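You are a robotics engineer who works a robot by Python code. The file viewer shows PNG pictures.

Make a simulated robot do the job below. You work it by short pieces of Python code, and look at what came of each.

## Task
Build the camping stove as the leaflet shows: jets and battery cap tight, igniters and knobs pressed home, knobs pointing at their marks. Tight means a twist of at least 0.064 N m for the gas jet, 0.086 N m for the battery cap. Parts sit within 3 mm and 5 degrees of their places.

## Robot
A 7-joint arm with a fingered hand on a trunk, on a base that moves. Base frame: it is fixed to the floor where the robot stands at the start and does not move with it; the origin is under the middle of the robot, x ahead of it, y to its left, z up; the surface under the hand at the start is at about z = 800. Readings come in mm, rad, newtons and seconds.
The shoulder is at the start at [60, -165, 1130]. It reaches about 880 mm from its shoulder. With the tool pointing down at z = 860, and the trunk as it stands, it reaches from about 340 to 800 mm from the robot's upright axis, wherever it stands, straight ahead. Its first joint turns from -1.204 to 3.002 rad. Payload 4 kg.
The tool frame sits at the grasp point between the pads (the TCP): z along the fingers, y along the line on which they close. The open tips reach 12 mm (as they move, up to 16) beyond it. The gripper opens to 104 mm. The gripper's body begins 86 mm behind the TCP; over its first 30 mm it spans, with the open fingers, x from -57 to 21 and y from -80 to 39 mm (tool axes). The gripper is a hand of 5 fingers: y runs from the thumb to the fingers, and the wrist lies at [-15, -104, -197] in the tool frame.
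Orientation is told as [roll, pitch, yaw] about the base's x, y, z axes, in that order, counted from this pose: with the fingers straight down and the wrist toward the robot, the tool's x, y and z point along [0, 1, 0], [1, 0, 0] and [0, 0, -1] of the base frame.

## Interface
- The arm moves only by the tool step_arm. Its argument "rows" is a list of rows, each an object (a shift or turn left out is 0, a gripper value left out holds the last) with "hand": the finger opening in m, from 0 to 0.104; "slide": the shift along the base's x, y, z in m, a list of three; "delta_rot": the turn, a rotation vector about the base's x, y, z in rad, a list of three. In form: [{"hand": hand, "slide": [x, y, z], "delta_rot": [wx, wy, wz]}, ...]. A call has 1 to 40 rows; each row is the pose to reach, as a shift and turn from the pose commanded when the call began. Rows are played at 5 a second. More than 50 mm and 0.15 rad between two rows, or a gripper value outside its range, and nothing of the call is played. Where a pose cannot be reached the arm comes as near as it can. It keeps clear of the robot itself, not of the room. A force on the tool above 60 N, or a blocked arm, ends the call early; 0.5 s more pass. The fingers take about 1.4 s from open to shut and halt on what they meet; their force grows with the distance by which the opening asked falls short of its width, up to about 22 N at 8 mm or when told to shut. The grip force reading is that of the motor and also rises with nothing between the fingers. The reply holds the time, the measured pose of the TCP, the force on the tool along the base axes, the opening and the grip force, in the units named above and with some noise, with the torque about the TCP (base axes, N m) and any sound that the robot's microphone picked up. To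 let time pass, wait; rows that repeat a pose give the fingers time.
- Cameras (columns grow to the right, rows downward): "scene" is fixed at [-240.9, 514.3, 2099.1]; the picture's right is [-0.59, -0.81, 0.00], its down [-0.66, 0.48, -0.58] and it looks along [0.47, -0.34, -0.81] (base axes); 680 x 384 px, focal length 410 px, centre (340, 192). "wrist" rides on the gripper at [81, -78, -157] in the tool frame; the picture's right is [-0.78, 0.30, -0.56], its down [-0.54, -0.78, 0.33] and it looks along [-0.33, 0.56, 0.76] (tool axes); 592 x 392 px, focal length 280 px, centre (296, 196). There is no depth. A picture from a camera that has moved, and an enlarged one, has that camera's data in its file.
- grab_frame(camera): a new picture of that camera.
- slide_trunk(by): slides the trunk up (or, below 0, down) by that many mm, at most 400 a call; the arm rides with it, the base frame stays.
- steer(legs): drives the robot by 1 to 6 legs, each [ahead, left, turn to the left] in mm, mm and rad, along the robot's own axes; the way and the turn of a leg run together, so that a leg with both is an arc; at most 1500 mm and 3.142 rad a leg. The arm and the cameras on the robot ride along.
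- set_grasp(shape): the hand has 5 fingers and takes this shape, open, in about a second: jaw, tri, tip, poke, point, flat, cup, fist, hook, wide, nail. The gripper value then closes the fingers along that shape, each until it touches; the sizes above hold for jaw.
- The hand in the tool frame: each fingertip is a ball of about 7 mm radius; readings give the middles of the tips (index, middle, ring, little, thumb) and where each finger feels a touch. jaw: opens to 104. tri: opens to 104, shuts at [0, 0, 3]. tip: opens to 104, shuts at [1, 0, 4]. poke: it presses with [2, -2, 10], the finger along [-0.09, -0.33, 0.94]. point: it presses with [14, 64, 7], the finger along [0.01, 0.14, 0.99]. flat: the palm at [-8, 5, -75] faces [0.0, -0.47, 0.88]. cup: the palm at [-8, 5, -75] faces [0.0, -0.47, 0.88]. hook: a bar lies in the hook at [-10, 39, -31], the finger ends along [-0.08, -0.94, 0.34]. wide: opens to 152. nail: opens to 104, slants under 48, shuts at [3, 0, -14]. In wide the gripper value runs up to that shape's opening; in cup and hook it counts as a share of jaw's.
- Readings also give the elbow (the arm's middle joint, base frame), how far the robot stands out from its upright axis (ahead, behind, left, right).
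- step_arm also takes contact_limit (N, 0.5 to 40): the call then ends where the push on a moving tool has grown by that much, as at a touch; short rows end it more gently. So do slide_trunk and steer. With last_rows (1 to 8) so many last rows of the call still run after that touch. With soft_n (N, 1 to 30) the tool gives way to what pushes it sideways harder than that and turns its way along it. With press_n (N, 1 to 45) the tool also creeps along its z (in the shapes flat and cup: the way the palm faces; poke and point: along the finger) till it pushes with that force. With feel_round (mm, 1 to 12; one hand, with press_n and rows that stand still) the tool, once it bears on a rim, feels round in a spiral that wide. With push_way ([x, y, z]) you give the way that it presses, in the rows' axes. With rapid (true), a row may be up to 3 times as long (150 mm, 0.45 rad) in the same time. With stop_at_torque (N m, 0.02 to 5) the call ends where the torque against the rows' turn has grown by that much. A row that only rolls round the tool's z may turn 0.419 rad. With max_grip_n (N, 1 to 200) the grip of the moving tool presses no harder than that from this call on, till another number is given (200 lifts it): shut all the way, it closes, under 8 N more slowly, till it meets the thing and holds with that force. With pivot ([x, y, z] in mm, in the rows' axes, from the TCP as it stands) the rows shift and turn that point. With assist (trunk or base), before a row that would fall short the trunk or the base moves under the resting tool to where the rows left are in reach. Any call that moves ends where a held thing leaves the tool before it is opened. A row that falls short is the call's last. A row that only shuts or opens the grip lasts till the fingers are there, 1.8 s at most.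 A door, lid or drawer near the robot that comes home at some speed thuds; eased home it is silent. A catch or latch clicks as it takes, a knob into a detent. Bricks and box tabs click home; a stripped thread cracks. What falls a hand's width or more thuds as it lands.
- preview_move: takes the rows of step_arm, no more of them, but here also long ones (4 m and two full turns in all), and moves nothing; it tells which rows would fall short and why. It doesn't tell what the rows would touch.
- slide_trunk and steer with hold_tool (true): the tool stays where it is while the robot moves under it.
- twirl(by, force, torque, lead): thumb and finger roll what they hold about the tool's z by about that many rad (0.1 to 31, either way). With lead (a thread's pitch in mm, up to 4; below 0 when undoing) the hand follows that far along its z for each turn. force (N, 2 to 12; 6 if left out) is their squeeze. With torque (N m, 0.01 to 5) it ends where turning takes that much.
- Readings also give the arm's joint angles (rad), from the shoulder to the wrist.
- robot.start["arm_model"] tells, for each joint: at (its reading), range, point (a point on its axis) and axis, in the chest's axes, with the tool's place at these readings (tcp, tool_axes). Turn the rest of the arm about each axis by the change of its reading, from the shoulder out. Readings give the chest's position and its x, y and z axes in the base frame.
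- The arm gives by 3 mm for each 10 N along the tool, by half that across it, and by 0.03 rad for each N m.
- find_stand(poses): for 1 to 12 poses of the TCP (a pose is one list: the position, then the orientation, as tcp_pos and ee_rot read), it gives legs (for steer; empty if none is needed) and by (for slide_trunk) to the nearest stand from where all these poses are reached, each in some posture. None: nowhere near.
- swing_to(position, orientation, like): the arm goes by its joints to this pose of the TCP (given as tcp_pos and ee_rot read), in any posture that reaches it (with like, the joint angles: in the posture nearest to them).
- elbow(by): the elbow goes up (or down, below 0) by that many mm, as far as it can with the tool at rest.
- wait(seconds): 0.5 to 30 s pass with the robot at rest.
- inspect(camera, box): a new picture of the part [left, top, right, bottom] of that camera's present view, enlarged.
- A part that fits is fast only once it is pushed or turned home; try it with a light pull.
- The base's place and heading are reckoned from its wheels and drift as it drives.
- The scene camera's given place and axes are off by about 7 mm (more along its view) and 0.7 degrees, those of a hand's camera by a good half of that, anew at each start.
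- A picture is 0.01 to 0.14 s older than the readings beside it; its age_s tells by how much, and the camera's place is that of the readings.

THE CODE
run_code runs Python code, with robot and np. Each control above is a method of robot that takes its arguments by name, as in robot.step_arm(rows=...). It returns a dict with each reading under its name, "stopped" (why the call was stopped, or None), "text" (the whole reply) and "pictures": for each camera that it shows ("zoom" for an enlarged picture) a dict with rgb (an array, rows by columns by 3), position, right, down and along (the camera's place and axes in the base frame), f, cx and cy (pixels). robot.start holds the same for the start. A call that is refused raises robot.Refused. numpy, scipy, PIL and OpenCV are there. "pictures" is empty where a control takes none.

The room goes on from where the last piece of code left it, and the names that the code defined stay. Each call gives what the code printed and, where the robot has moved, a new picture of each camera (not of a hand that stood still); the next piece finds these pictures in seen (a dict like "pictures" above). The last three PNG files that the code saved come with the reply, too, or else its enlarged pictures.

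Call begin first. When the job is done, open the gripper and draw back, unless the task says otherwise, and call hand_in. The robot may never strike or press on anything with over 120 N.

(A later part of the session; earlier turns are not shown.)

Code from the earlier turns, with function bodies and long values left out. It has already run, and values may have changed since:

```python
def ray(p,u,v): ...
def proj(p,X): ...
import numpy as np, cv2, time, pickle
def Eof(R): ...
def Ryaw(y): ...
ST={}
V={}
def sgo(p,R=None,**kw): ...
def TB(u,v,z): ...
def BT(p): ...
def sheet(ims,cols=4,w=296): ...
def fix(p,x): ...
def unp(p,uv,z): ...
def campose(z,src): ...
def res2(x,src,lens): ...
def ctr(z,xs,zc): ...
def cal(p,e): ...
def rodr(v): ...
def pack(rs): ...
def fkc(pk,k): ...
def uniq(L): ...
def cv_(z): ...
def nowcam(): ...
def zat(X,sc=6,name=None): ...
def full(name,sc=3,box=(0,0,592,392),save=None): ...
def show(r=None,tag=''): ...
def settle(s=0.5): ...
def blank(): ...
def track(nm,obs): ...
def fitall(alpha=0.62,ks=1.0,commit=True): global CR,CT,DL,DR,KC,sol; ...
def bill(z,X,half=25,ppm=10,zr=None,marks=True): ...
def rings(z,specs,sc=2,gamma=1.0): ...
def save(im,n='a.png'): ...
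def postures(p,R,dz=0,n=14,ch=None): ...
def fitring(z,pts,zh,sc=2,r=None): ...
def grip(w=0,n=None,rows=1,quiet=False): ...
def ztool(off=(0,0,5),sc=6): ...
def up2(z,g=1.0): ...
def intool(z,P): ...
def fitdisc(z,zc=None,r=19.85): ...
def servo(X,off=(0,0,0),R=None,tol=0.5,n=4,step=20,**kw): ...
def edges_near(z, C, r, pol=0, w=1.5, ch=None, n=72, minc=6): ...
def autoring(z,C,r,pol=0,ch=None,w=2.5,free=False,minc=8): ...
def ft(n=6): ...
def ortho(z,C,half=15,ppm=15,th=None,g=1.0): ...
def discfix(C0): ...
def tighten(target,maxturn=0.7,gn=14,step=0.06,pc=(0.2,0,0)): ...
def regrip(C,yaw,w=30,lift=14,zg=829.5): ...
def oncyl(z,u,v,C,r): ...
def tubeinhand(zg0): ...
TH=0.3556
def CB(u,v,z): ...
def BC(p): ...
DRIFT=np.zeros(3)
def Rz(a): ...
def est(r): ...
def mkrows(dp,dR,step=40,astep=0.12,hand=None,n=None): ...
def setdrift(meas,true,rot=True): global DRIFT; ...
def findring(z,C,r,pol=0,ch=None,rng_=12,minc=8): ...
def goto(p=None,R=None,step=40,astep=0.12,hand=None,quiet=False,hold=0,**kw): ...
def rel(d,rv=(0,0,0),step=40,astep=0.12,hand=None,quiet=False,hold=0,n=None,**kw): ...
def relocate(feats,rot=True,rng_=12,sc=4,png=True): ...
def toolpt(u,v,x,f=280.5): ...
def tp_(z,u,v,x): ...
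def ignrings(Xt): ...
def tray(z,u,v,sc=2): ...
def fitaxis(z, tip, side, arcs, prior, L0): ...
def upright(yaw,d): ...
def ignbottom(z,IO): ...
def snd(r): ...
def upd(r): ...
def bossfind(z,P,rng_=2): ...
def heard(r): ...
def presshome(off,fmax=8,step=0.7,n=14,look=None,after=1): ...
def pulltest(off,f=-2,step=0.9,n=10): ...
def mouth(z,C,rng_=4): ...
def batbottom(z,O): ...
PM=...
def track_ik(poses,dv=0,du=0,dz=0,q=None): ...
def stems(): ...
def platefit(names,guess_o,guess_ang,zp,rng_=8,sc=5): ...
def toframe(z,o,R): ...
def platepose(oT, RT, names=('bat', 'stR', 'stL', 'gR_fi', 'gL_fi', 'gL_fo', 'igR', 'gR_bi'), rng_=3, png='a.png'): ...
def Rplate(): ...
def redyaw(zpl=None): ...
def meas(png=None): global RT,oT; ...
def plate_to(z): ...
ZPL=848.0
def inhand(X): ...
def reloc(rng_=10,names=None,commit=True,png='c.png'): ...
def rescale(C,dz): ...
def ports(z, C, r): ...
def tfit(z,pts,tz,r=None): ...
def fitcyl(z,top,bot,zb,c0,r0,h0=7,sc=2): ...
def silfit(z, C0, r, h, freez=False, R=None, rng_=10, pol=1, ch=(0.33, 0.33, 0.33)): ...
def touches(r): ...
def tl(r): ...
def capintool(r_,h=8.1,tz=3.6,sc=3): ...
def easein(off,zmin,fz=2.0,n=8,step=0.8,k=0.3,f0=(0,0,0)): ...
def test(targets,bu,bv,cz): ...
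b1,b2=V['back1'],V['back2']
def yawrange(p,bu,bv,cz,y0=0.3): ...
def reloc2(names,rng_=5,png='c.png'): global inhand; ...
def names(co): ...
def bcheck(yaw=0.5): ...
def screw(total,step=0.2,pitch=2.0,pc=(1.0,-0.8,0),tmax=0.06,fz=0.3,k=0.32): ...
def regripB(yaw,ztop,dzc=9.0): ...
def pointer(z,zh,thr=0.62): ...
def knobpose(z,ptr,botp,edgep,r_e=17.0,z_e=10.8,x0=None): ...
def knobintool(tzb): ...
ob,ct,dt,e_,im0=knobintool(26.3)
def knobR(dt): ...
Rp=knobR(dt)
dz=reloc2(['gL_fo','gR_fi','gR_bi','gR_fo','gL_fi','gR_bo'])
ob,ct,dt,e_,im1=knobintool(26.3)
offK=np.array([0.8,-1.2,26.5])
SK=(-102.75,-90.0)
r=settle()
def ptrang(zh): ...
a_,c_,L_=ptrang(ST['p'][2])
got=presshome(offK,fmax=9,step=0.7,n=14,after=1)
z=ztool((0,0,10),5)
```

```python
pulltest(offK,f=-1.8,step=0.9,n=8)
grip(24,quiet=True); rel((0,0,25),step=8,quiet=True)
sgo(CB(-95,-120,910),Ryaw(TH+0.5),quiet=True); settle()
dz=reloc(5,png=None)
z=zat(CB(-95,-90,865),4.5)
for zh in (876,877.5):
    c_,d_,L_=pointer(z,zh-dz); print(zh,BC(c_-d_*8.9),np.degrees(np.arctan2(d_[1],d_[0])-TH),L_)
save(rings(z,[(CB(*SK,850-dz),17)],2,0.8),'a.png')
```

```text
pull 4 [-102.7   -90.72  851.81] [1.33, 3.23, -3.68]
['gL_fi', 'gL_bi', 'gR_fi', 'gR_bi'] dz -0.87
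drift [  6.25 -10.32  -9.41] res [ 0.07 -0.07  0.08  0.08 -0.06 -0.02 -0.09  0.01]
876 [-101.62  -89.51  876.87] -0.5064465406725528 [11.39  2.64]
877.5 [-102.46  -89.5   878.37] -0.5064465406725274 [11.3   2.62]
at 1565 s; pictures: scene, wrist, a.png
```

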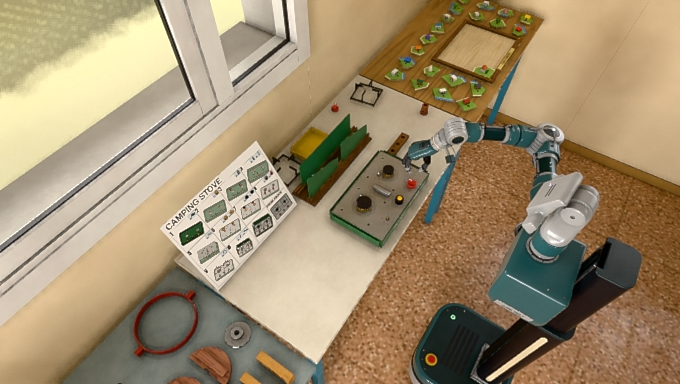

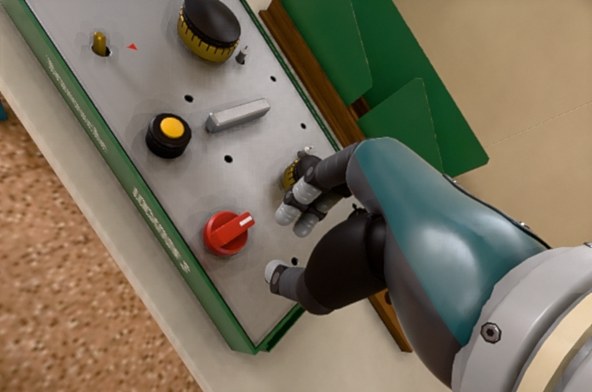

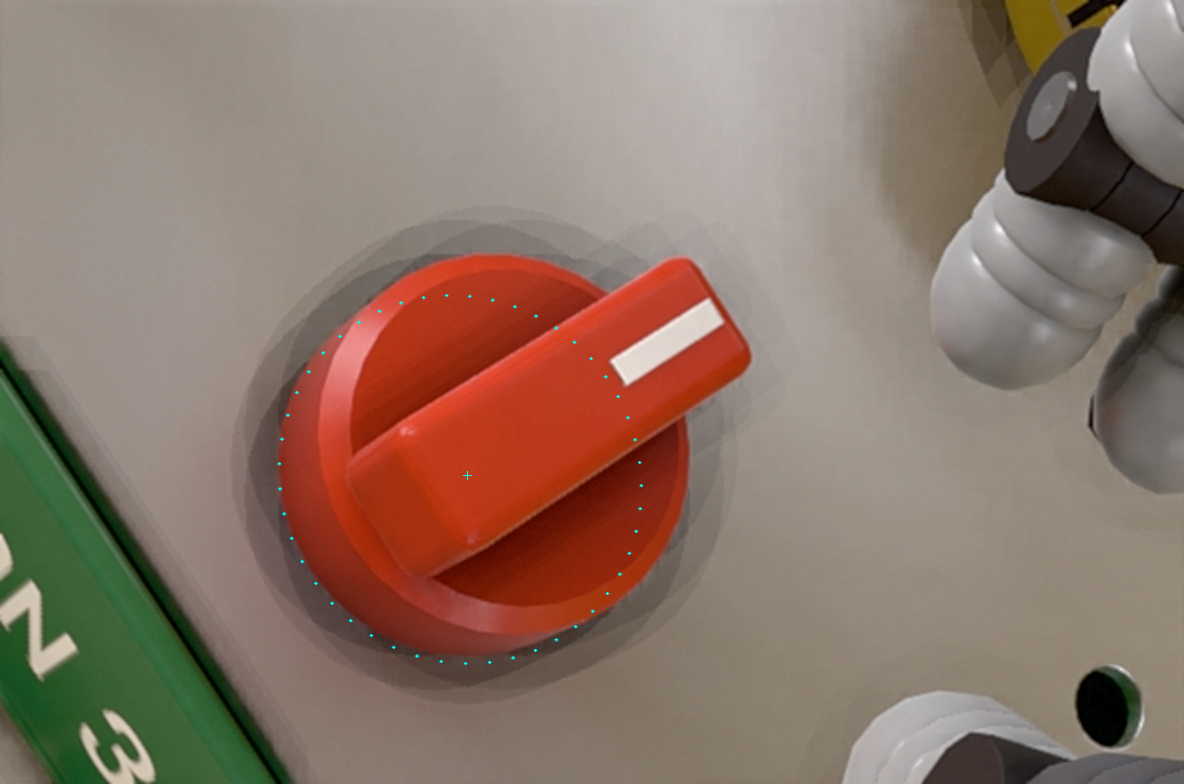

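```python
c_,d_,L_=pointer(V['kb_a'],827); print(BT(c_-d_*8.9),np.degrees(np.arctan2(d_[1],d_[0])-TH),L_)
KB=c_-d_*8.9; angB=np.arctan2(d_[1],d_[0])
sgo(TB(200,-400,980),Ryaw(TH+0.4),quiet=True)
r=upd(robot.slide_trunk(by=90)); show(r); print(r['chest position'])
b_=BT(np.r_[r['robot x, y, heading'][:2],0]); print(b_,r['robot x, y, heading'])
r=upd(robot.steer(legs=[[0,-395-b_[1],0],[130,0,0]])); show(r); print(BT(np.r_[r['robot x, y, heading'][:2],0]),BT(ST['p']))
```

```text
[ 735.17 -579.67  827.  ] -64.75577150900789 [11.04  2.58]
 t 1568.0 p [ 327.8 -306.6 1071.2] e [-0.   -0.    0.76] raw [325.1, -297.8, 1069.7] F [-0.3, -0.1, -0.4] T [0.01, 0.01, 0.05] w 25.9 g 0.0 stop: None
    | stops so far: 1, the hardest at 63 N
[-198.8, -215.7, 1177.9]
[-264.24 -129.29    0.  ] [-202.7, -213.2, 0.364]
 t 1571.8 p [ 541.5 -515.9 1069.8] e [-0.    0.    0.76] raw [540.7, -503.7, 1070.5] F [-0.9, 0.2, 0.4] T [-0.03, 0.0, -0.01] w 25.9 g 0.1 stop: None
    | stops so far: 1, the hardest at 63 N
[-134.77 -399.36    0.  ] [ 328.03 -672.12 1069.78]
at 1572 s; pictures: scene, wrist
```

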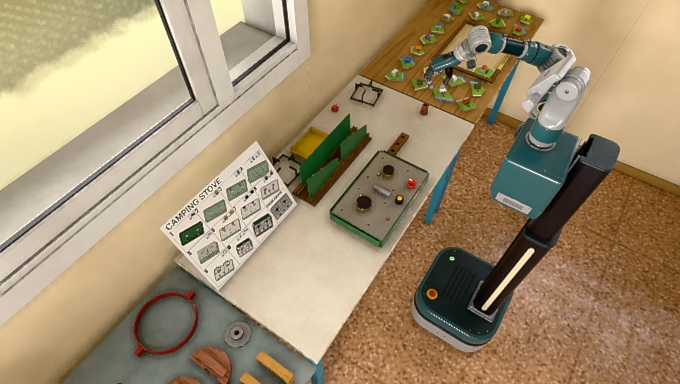

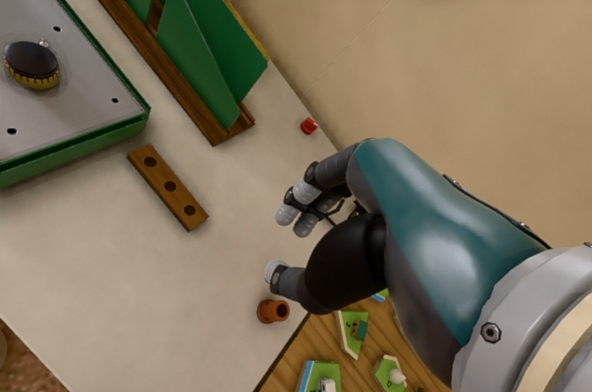

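```python
def plane(z,a,b):
    o,d1=ray(z,*a); _,d2=ray(z,*b); n=np.cross(d1,d2); return n/np.linalg.norm(n),o
n1,o1=plane(b1,(600,277),(922,1)); n2,o2=plane(b2,(600,312),(995,1))
for zz_ in (850,950,1050):
    X=np.linalg.solve(np.array([n1,n2,[0,0,1]]),[n1@o1,n2@o2,zz_]); print(BT(X))
print(np.degrees(np.arccos(abs(n1@n2))))
r=upd(robot.steer(legs=[[130,0,0]])); show(r); print(BT(np.r_[r['robot x, y, heading'][:2],0]),BT(ST['p']))
sgo(TB(400,-440,990),Ryaw(TH+0.4),quiet=True); settle()
dz=reloc(12,png=None); print(DRIFT)
sgo(TB(650,-640,960),Ryaw(TH+0.0),quiet=True); settle()
full('back3',2,save='a.png')
```

```text
[ 822.71 -500.72  850.  ]
[ 820.57 -501.83  950.  ]
[ 818.44 -502.94 1050.  ]
7.902551630224598
 t 1573.7 p [ 662.  -470.6 1070.1] e [-0.    0.    0.76] raw [660.5, -456.3, 1069.6] F [-0.4, 0.8, 0.2] T [0.02, 0.01, -0.01] w 25.9 g 0.1 stop: None
    | stops so far: 1, the hardest at 63 N
[  -5.97 -397.81    0.  ] [ 456.78 -671.67 1070.08]
['gL_bi', 'gR_fo', 'gR_bo', 'gR_bi'] dz 0.32
drift [  9.31  -7.82 -10.43] res [-0.01  0.05  0.08  0.01 -0.07 -0.06  0.01 -0.01]
[ 9.31 -7.82 -0.01]
at 1579 s; pictures: scene, wrist, a.png
```

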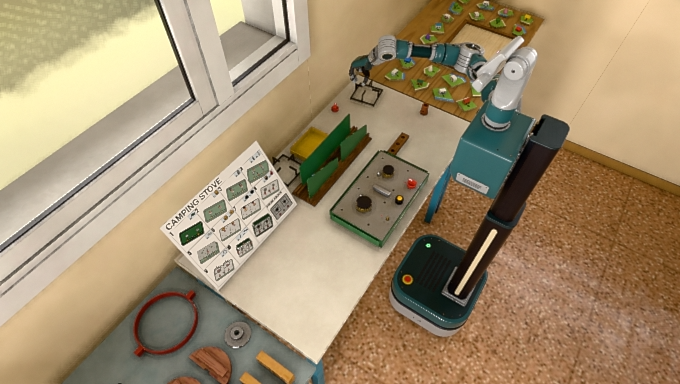

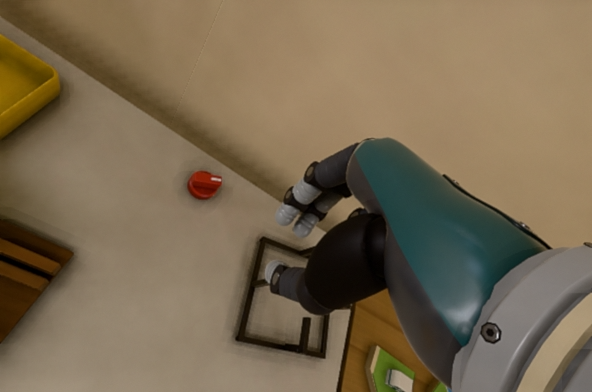

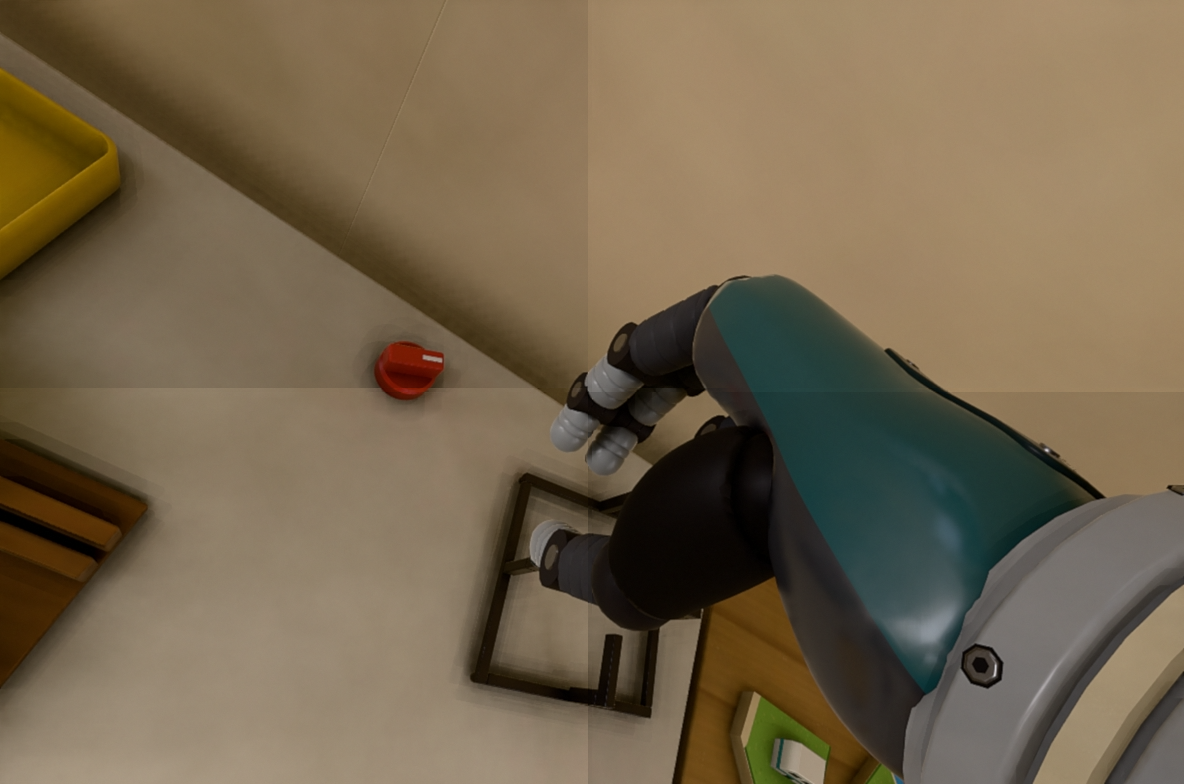

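```python
n3,o3=plane(V['back3'],(350,232),(445,1))
for (na,oa) in ((n1,o1),(n2,o2)):
    print(np.degrees(np.arccos(abs(na@n3))),[BT(np.linalg.solve(np.array([na,n3,[0,0,1]]),[na@oa,n3@o3,zz_])) for zz_ in (850,1000)])
Rk=Ryaw(angB+np.pi/2)
grip(20,quiet=True)
sgo(TB(712,-605,880),Rk,quiet=True,step=25); settle()
z=zat(KB-[0,0,12],6); c_,d_,L_=pointer(z,827); angB=np.arctan2(d_[1],d_[0]); KB=c_-d_*8.9; print(BT(KB),np.degrees(angB-TH),L_)
save(rings(z,[(np.r_[KB[:2],800],17),(KB,1,(255,255,0))],2,0.8),'a.png')
```

```text
3.037314963711803 [array([ 868.29, -492.37,  850.  ]), array([ 831.11, -500.26, 1000.  ])]
4.98787641923437 [array([ 796.55, -509.37,  850.  ]), array([ 812.85, -504.59, 1000.  ])]
[ 734.79 -580.1   827.  ] -64.08588714851169 [11.02  2.51]
at 1582 s; pictures: scene, wrist, a.png
```

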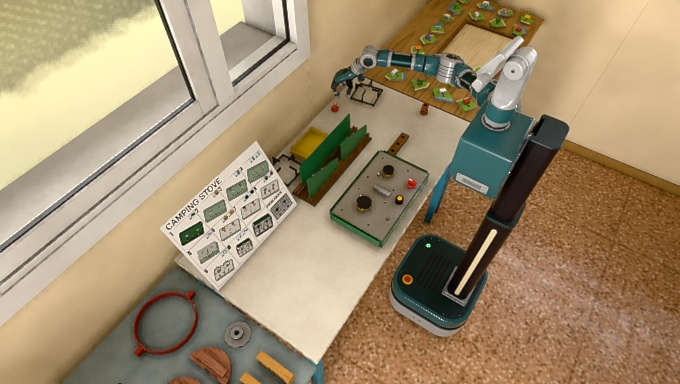

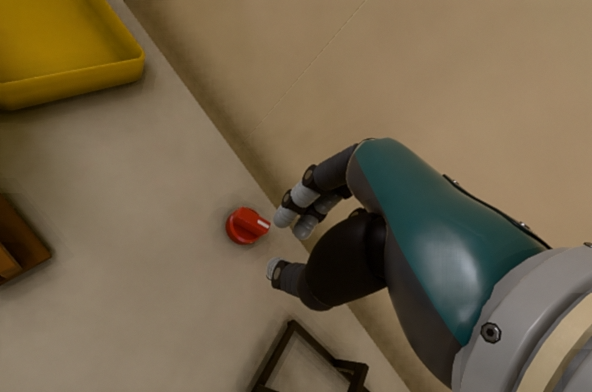

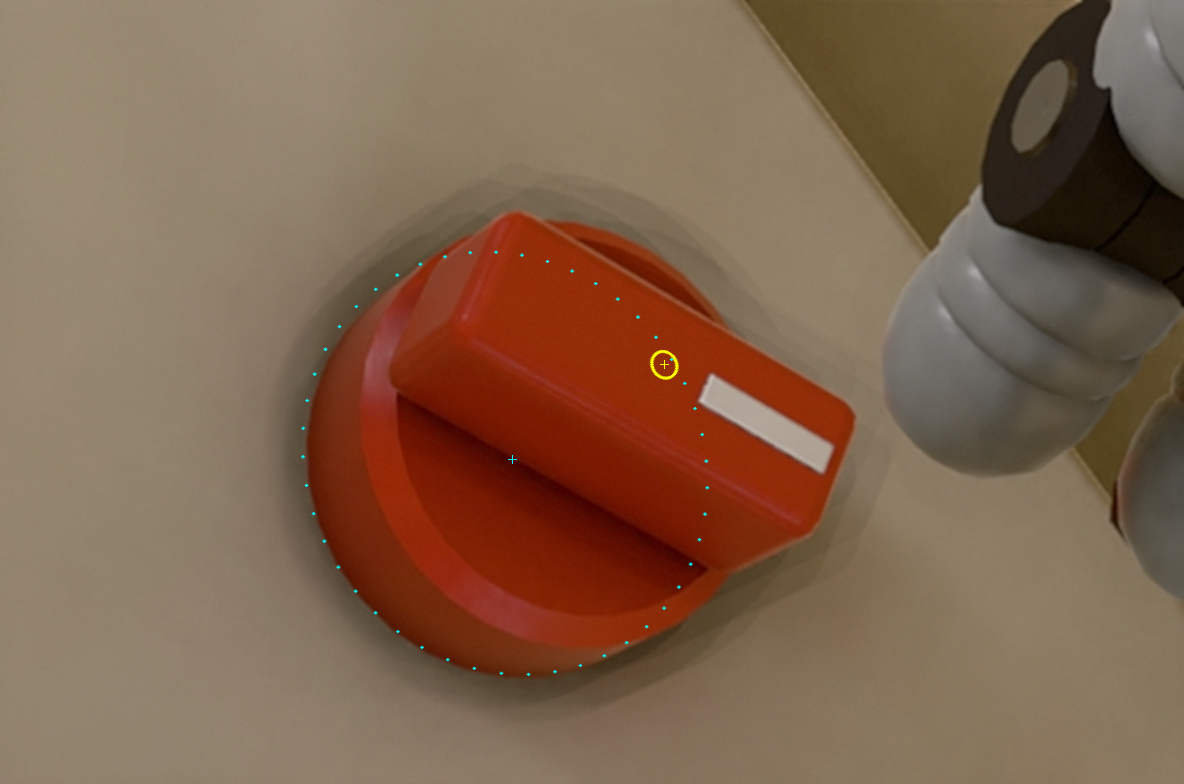

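```python
def knobmeas(zh=826):
    z=ztool((0,0,ST['p'][2]-zh+8),5); c,d,L=pointer(z,zh); o=z['position']
    zh2=o[2]-(o[2]-zh)*11.2/L[0]; c,d,L=pointer(z,zh2); return c-d*8.9,np.arctan2(d[1],d[0]),z
Rk=Ryaw(angB+np.pi/2)
r=goto((KB[0],KB[1],850),Rk,step=6,contact_limit=3,quiet=True); assert not r['stopped']; settle()
KB,angB,z=knobmeas(); print(BT(KB),np.degrees(angB-TH))
save(rings(z,[(KB-[0,0,26.5],17),(KB,1,(255,255,0))],2,0.8),'a.png')
```

```text
Traceback (most recent call last):
  File "code216", line 6, in <module>
    KB,angB,z=knobmeas(); print(BT(KB),np.degrees(angB-TH))
              ~~~~~~~~^^
  File "code216", line 2, in knobmeas
    z=ztool((0,0,ST['p'][2]-zh+8),5); c,d,L=pointer(z,zh); o=z['position']
                                            ~~~~~~~^^^^^^
  File "code203", line 10, in pointer
    ys,xs=np.nonzero(lab==best[1]); P=unp(z,np.c_[xs,ys]+.5,zh); c=P.mean(0)
                          ~~~~^^^
TypeError: 'NoneType' object is not subscriptable
at 1585 s; pictures: scene, wrist, 3213_zoom.png
```

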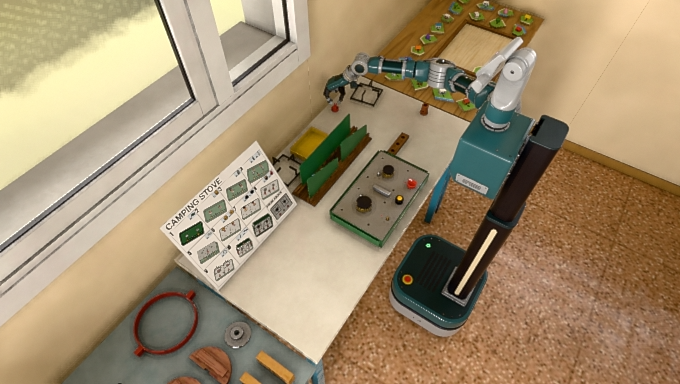

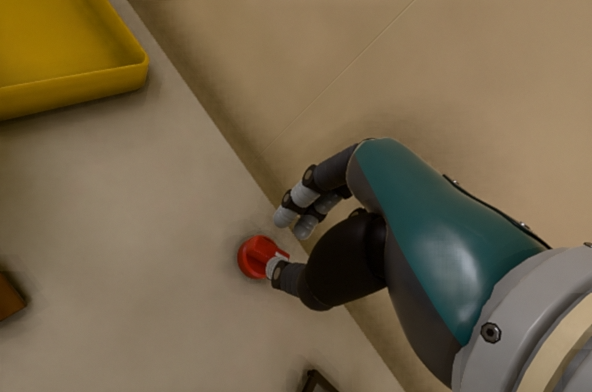

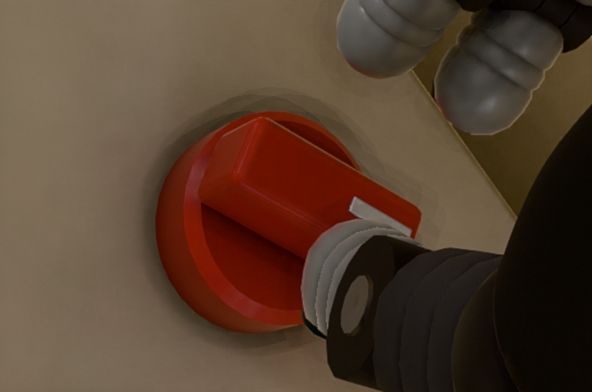

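```python
r=goto((KB[0],KB[1],841),None,step=3,contact_limit=2,quiet=True); assert not r['stopped']; settle()
KB,angB,z=knobmeas(); print(BT(KB),np.degrees(angB-TH))
save(rings(z,[(KB-[0,0,26.5],17),(KB,1,(255,255,0))],2,0.8),'a.png')
```

```text
[ 736.27 -580.    825.08] -64.06234097021758
at 1587 s; pictures: scene, wrist, a.png
```

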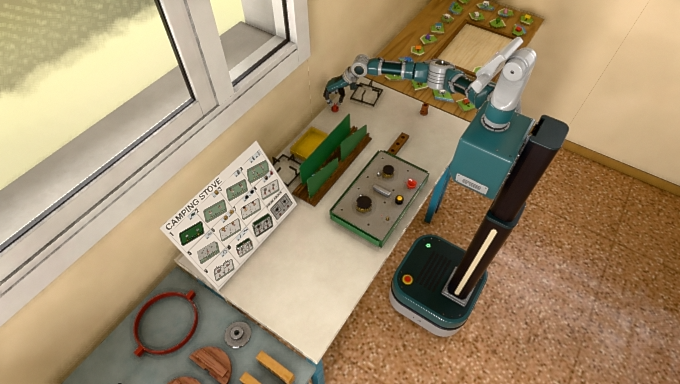

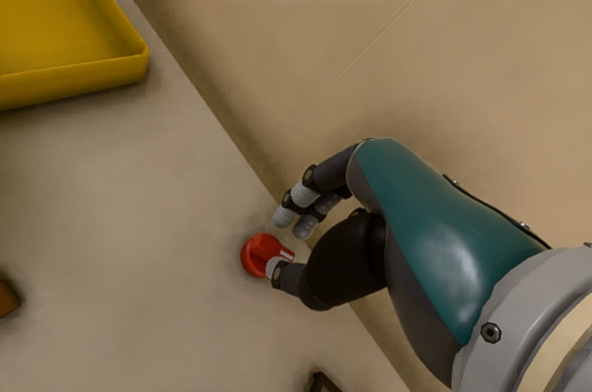

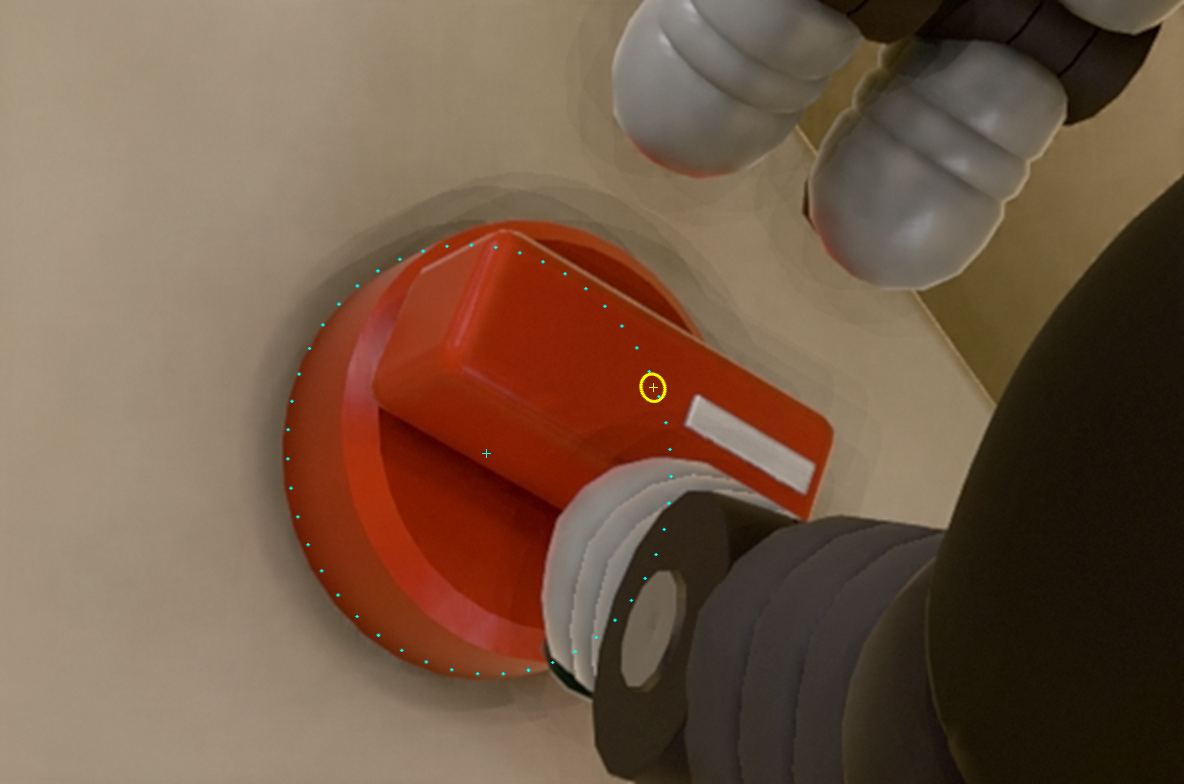

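```python
Rk=Ryaw(angB+np.radians(85.5))
servo((KB[0],KB[1],KB[2]+10),(0.5,-0.6,3.6),Rk,n=3,step=3,contact_limit=2)
servo((KB[0],KB[1],KB[2]-3.6),(0.5,-0.6,3.6),Rk,n=4,step=4,contact_limit=2)
r=grip(0,4,quiet=True); r=settle(); tl(r); r=grip(0,10,quiet=True); r=settle(); r=settle(); tl(r); tzb=ST['p'][2]-KB[2]+26.3; print(tzb)
r=rel((0,0,30),step=8,quiet=True); r=settle(); tl(r)
ob,ct,dt,e_,im0=knobintool(tzb); print(ob,ct,np.degrees(np.arctan2(dt[1],-dt[0])),e_)
save(im0,'a.png')
```

```text
servo 2 err [ 0.18 -1.05 -0.59] rot [-2.11  1.55  3.59] mrad
servo 1 err [0.39 0.02 0.63] rot [-1.2   0.85  3.03] mrad
1594.7 824.4 [0.0, 0.57, 0.28] 6.4 4.3 [[7.3, 3.8, 3.7], [-9.1, 5.9, 4.1], [0.2, -7.0, 3.0]] [[8.4, 10.5, 5.4], [-8.6, 12.3, 3.6], [-1.2, -11.8, 3.4]]
1596.3 824.4 [-0.08, 0.4, -0.18] 6.2 9.6 [[8.3, 5.5, 4.1], [-8.8, 7.5, 4.2], [-0.4, -5.6, 2.8]] [[8.4, 10.5, 5.4], [-9.5, 12.5, 4.4], [0.2, -10.3, 3.7]]
25.589025890865447
1598.0 854.7 [-0.55, 0.0, -0.53] 6.1 9.7 [[7.8, 4.6, 3.5], [-9.2, 7.1, 4.5], [0.2, -5.7, 4.3]] [[8.4, 10.5, 5.4], [-9.5, 12.5, 4.4], [0.2, -10.3, 3.7]]
[-0.04 -1.12 25.59] [-0.01  0.35 -0.59] 4.36454126456965 0.05
at 1598 s; pictures: scene, wrist, a.png
```

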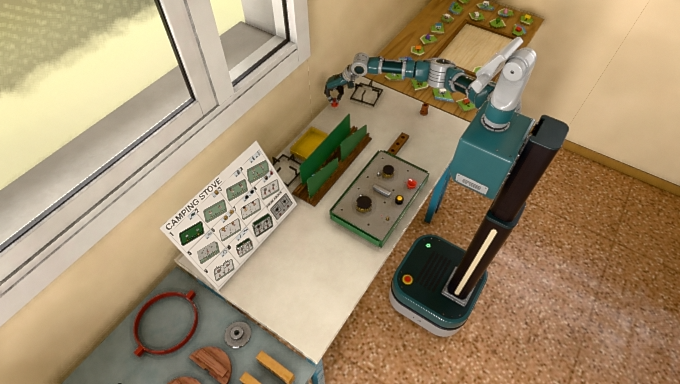

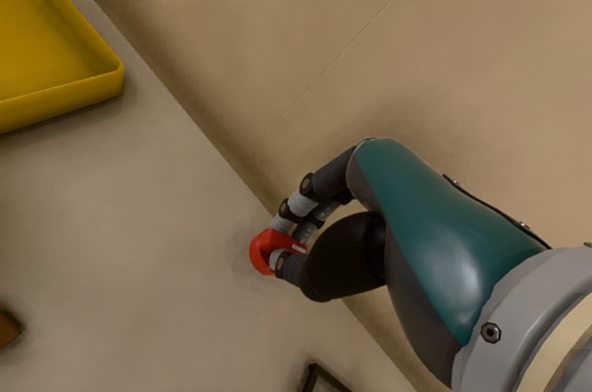

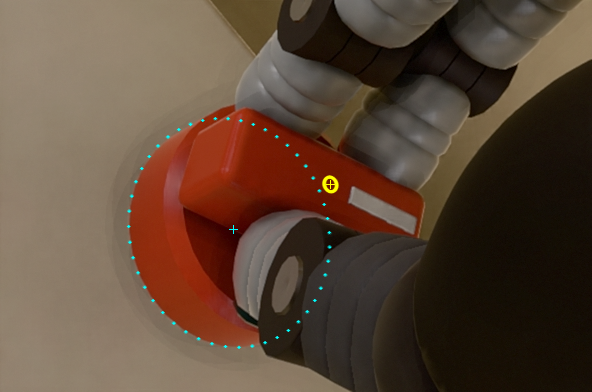

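```python
sgo(TB(680,-600,900),None,quiet=True,step=25)
sgo(TB(640,-600,1000),None,quiet=True)
r=sgo(TB(450,-560,1050),Ryaw(TH+0.6),quiet=True); tl(r)
r=upd(robot.steer(legs=[[-255,0,0],[0,335,0]])); tl(r); print(BT(np.r_[r['robot x, y, heading'][:2],0]), BC(ST['p']))
r=upd(robot.slide_trunk(by=-100)); tl(r)
sgo(CB(-100,20,940),Ryaw(TH+0.6),quiet=True); settle()
dz=reloc(14,png=None); print(DRIFT)
Rp=knobR(dt); SK=(-102.75,90.0)
sgo(CB(*SK,915)+Rp@np.array([-26,6,0]),Rp,step=30,astep=0.1,quiet=True); r=settle(); tl(r)
dz=reloc2(['gL_fo','gR_fi','gR_bi','gL_bi','gL_fi','gL_bo'])
z=zat(CB(*SK,860),8); V['stL']=z
save(rings(z,[(CB(*SK,865-dz),2.5),(CB(-102,90,848-dz),6.5,(255,0,255))],2,0.8),'a.png')
```

```text
1602.1 1052.9 None 6.1 9.9 [[7.9, 5.3, 4.2], [-8.5, 7.4, 3.6], [0.0, -5.6, 2.9]] [[8.6, 10.9, 3.9], [-9.5, 12.5, 4.4], [-0.6, -11.0, 3.1]]
1606.2 1052.2 None 6.7 9.4 [[7.8, 5.9, 4.8], [-8.6, 7.2, 2.8], [0.4, -6.4, 2.6]] [[8.6, 10.9, 3.9], [-8.9, 11.7, 3.7], [-1.0, -12.0, 3.4]]
[-261.26  -64.37    0.  ] [-140.19   45.28 1052.25]
1607.9 951.9 None 6.7 9.4 [[8.3, 4.8, 4.5], [-8.5, 6.8, 3.8], [0.1, -6.0, 2.9]] [[8.6, 10.9, 3.9], [-8.9, 11.7, 3.7], [-1.0, -12.0, 3.4]]
['gL_fo', 'gL_fi', 'gL_bo'] dz -0.68
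drift [  4.31 -10.39 -11.34] res [ 0.06 -0.1  -0.08  0.02  0.02  0.08]
[  4.31 -10.39  -0.01]
1612.8 912.9 [0.05, 0.23, -0.01] 5.6 10.2 [[8.6, 4.0, 4.3], [-9.1, 6.0, 2.9], [0.2, -7.0, 2.8]] [[9.5, 9.4, 4.0], [-9.3, 11.1, 2.9], [-0.9, -12.4, 4.0]]
['gL_bi', 'gL_fi'] dz 0
drift [  6.57 -10.79 -13.82] res [-0.59 -0.22  0.59  0.22]
at 1613 s; pictures: scene, wrist, c.png, a.png
```

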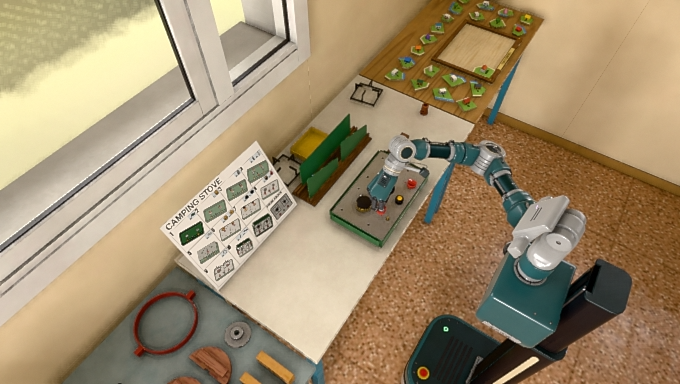

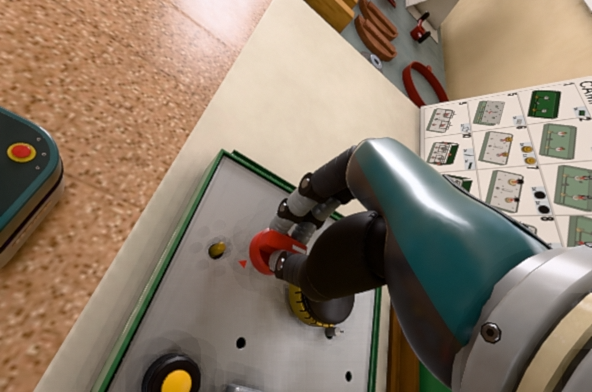

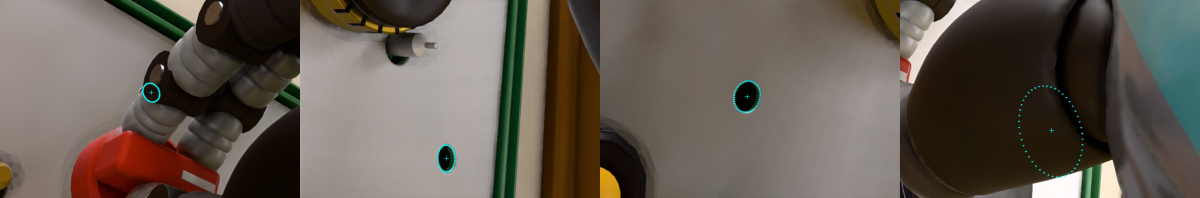

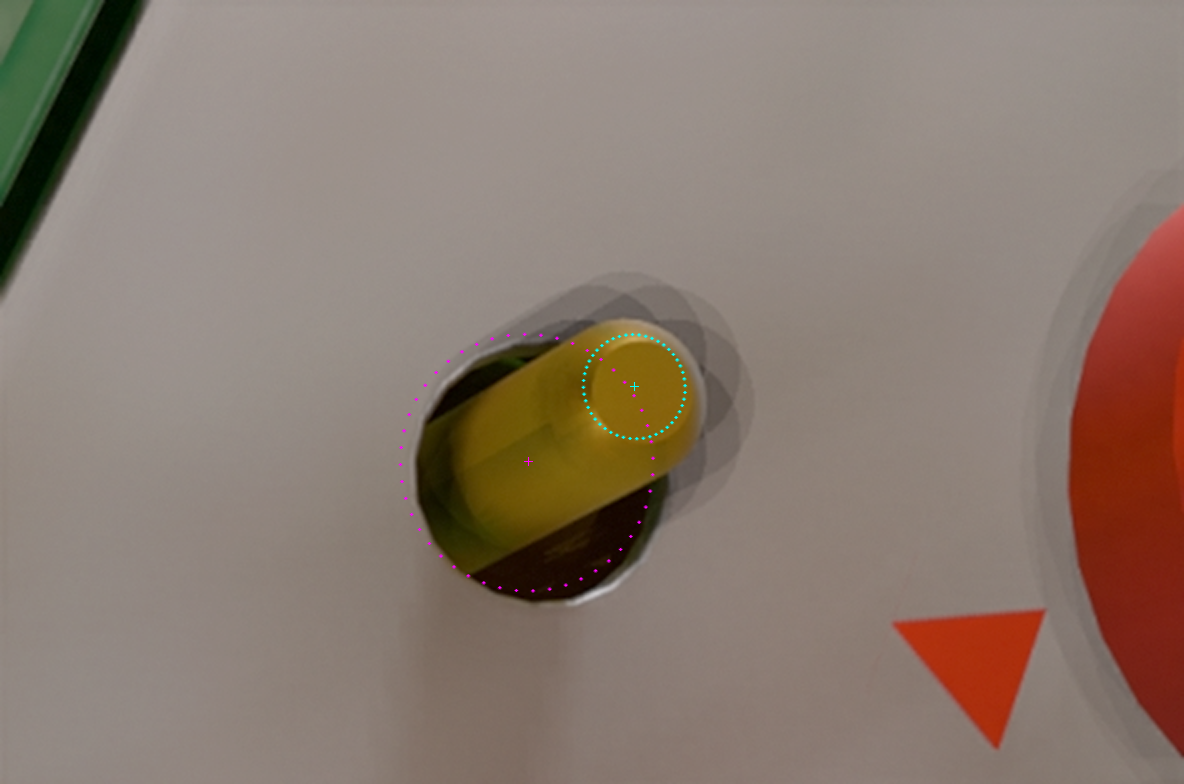

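```python
def reloc3(names,rng_=4,png=None,nmin=30):
    m=[];t=[];ims=[];obs=[]
    for nm in names:
        u,v,r=PM[nm]; C_=CB(u,v,ZPL); uv=proj(nowcam(),C_)
        if not(8<uv[0]<584 and 8<uv[1]<384): continue
        z=zat(C_,5)
        try: a=findring(z,C_,r,1,rng_=rng_)
        except Exception: continue
        ims.append(rings(z,[(a[0],a[1])],1))
        if a[2]>nmin and abs(a[1]-r)<0.45: m.append(a[0]); t.append(C_); obs.append(nm)
    if png and ims: save(sheet(ims,4,300),png)
    m=np.array(m);t=np.array(t); assert len(m)>=2,obs
    s_=np.sqrt(((t-t.mean(0))**2).sum()/((m-m.mean(0))**2).sum()); o=nowcam()['position']; m=o+(m-o)*s_; dz=ZPL-m[0,2]
    print(obs,'dz',round(dz,2)); setdrift(m,t); return dz
dz=reloc3(['gL_bi','gL_fi','stL'],png='c.png')
z=zat(CB(*SK,860),8); V['stL']=z
save(rings(z,[(CB(*SK,865-dz),2.5),(CB(-102,90,848-dz),6.5,(255,0,255))],2,0.8),'a.png')
a_,c_,L_=ptrang(ST['p'][2]+0.6); print(a_,ST['R'].T@(CB(*c_)-ST['p']),L_)
```

```text
['gL_bi', 'gL_fi', 'stL'] dz 2.09
drift [  5.37 -11.42 -12.19] res [-0.09 -0.01  0.19 -0.08 -0.1   0.1 ]
Traceback (most recent call last):
  File "code220", line 18, in <module>
    a_,c_,L_=ptrang(ST['p'][2]+0.6); print(a_,ST['R'].T@(CB(*c_)-ST['p']),L_)
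             ~~~~~~^^^^^^^^^^^^^^^^
  File "code211", line 2, in ptrang
    z=ztool((0,0,8),5); c,d,L=pointer(z,zh); return np.degrees(np.arctan2(d[1],d[0])-TH),BC(c-d*8.9),L
                              ~~~~~~~^^^^^^
  File "code203", line 10, in pointer
    ys,xs=np.nonzero(lab==best[1]); P=unp(z,np.c_[xs,ys]+.5,zh); c=P.mean(0)
                          ~~~~^^^
TypeError: 'NoneType' object is not subscriptable
at 1613 s; pictures: c.png, a.png
```

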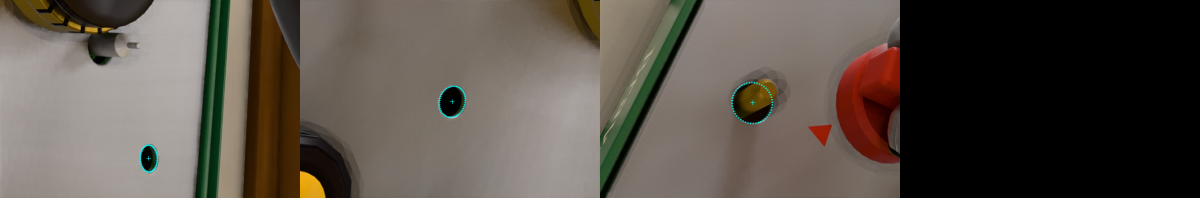

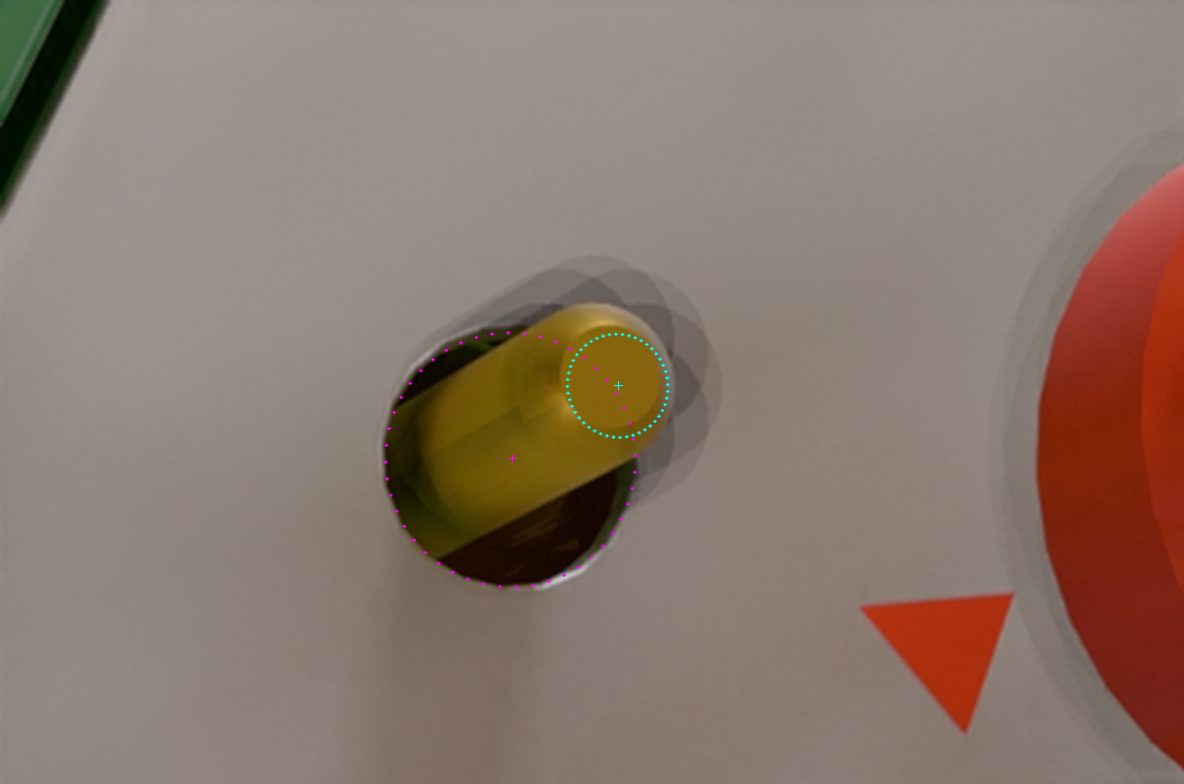

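```python
z=ztool((0,0,8),5); V['kBh']=z; save(rings(z,[],2,0.8),'a.png')
```

```text
at 1613 s; pictures: a.png
```

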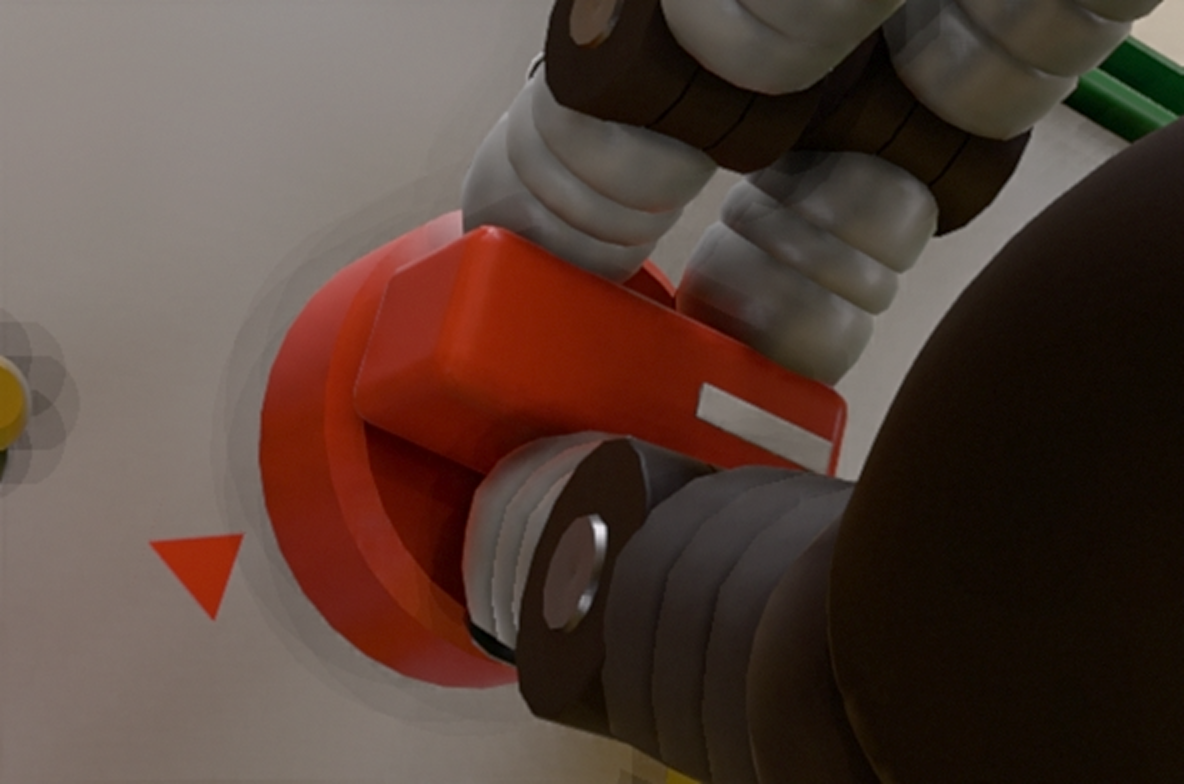

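```python
def manptr(z,pts,tzp):
    q=toframe(z,z['tp'],z['tR']); P=unp(q,np.array(pts,float)/2,tzp); d=(P[2]+P[3]-P[0]-P[1])/2; d[2]=0; L=np.linalg.norm(d); d/=L
    return P.mean(0)-8.9*d,d,L
ct,dt,L_=manptr(z,[(705,382),(696,415),(826,474),(832,443)],-0.6); print(ct,np.degrees(np.arctan2(dt[1],-dt[0])),L_)
fb=tfit(z,[(310,297),(273,365),(259,440),(272,530),(315,607),(385,665),(460,688)],25.6,17.0); print(fb)
Rp=knobR(dt); offK=np.array([0.55*fb[0][0]+0.45*ct[0],0.7*fb[0][1]+0.3*ct[1],25.7]); print(offK)
SK=(-102.95,90.2)
goto(CB(*SK,878-dz)-Rp@offK,Rp,step=20,quiet=True)
servo(CB(*SK,869-dz),offK,Rp,tol=0.4,n=4,contact_limit=3)
r=rel((0,0,-22),step=1.5,contact_limit=2.0,quiet=True); r=settle(); print(BC(ST['p']+ST['R']@offK)+[0,0,dz]); tl(r)
z=ztool((0,0,8),5); V['kBh']=z; save(rings(z,[],2,0.8),'a.png')
```

```text
[-0.23 -0.37 -0.6 ] 5.837004024514818 11.076649159364571
(array([-0.01, -0.75]), np.float64(0.08))
[-0.11 -0.64 25.7 ]
servo 2 err [-0.16 -0.04 -0.31] rot [-2.98 -2.1  -3.51] mrad
 t 1619.0 p [282.9 -83.8 877.8] e [ 0.   -0.    1.83] raw [277.4, -74.3, 879.0] F [-0.2, -0.1, 1.1] T [0.01, -0.01, 0.02] w 5.0 g 9.9 stop: stopped in row 13: the force on the tool changed by as much as was asked; the commanded pose now lies on the row's line, as far along as the tool got
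    | touch: [[9.1, 4.6, 4.5], [-8.2, 6.0, 4.2], -, -, [-0.2, -5.6, 3.2]]
    | stops so far: 1, the hardest at 63 N
    | stopped in row 13: the force on the tool changed by as much as was asked; the commanded pose now lies on the row's line, as far along as the tool got
[-103.28   90.33  854.34]
1619.5 878.0 [0.47, 0.01, 2.0] 5.0 10.1 [[9.3, 5.3, 4.1], [-9.4, 5.6, 4.1], [0.2, -7.4, 2.9]] [[9.0, 8.9, 4.1], [-8.5, 10.8, 4.4], [0.1, -12.1, 2.6]]
at 1620 s; pictures: scene, wrist, a.png
```

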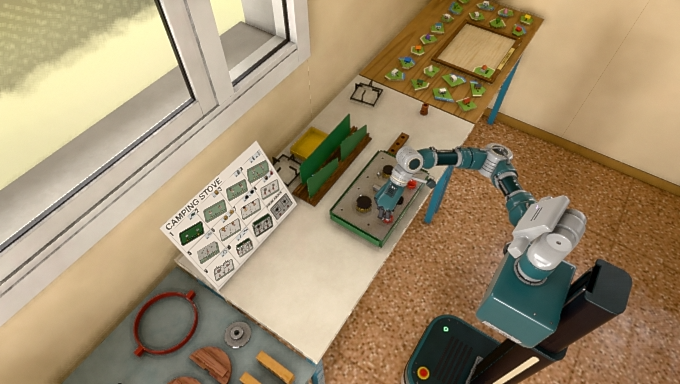

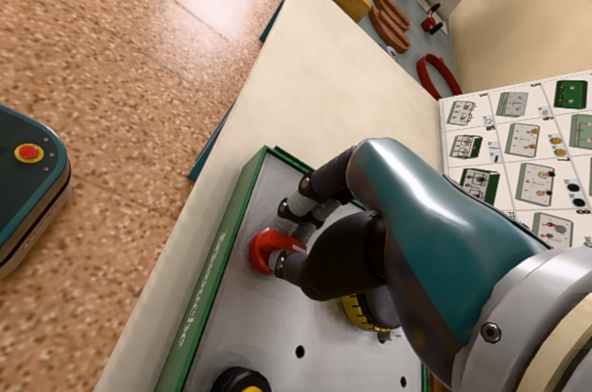

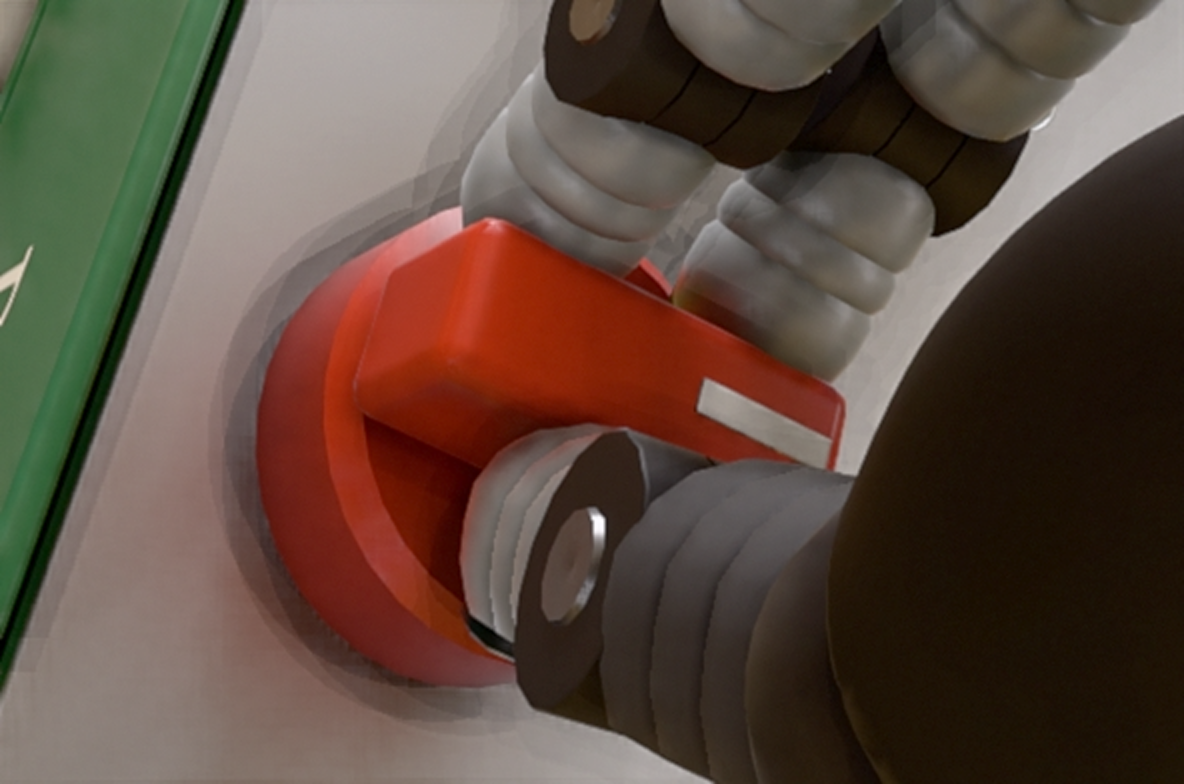

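```python
ct,dt,L_=manptr(z,[(704,377),(696,411),(826,469),(831,438)],-0.8); d=z['tR']@dt; print(np.degrees(np.arctan2(d[1],d[0])-TH),L_)
got=presshome(offK,fmax=9,step=0.6,n=12,after=1); print(got)
if got:
    pulltest(offK,f=-1.5,step=0.8,n=8)
    grip(24,quiet=True); rel((0,0,25),step=8,quiet=True)
    sgo(CB(-95,55,912),Ryaw(TH+0.6),quiet=True); settle()
    dz=reloc3(['gL_fo','gL_fi','gL_bo','gL_bi','gR_fi'])
    z=zat(CB(-95,90,865),4.5)
    for zh in (876,877.5):
        c_,d_,L_=pointer(z,zh-dz); print(zh,BC(c_-d_*8.9),np.degrees(np.arctan2(d_[1],d_[0])-TH),L_)
    save(rings(z,[(CB(*SK,851-dz),17)],2,0.8),'a.png')
```

```text
0.43046579351497705 11.057976263452208
[-103.29   90.35  852.27] 877.8 [0.96 0.88 1.56] 10.3 5.0 []
   >>> 1620.8 heard: snap
[-102.75   89.1   852.03] 878.0 [ 0.35 -1.07  4.54] 9.8 5.0 ['heard: snap']
[-102.74   89.15  852.03] 878.1 [-0.08 -1.25  4.17] 9.5 5.0 []
True
pull 4 [-102.94   90.52  853.67] [0.33, -1.5, -2.82]
['gL_fo', 'gL_fi', 'gL_bo', 'gR_fi'] dz -0.28
drift [  5.02 -11.38 -12.71] res [ 0.02 -0.14 -0.02 -0.08  0.07  0.12 -0.07  0.09]
876 [-101.5    90.56  876.28] -0.9283415779353609 [11.44  2.69]
877.5 [-102.35   90.44  877.78] -0.9283415779353609 [11.35  2.67]
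at 1632 s; pictures: scene, wrist, a.png
```

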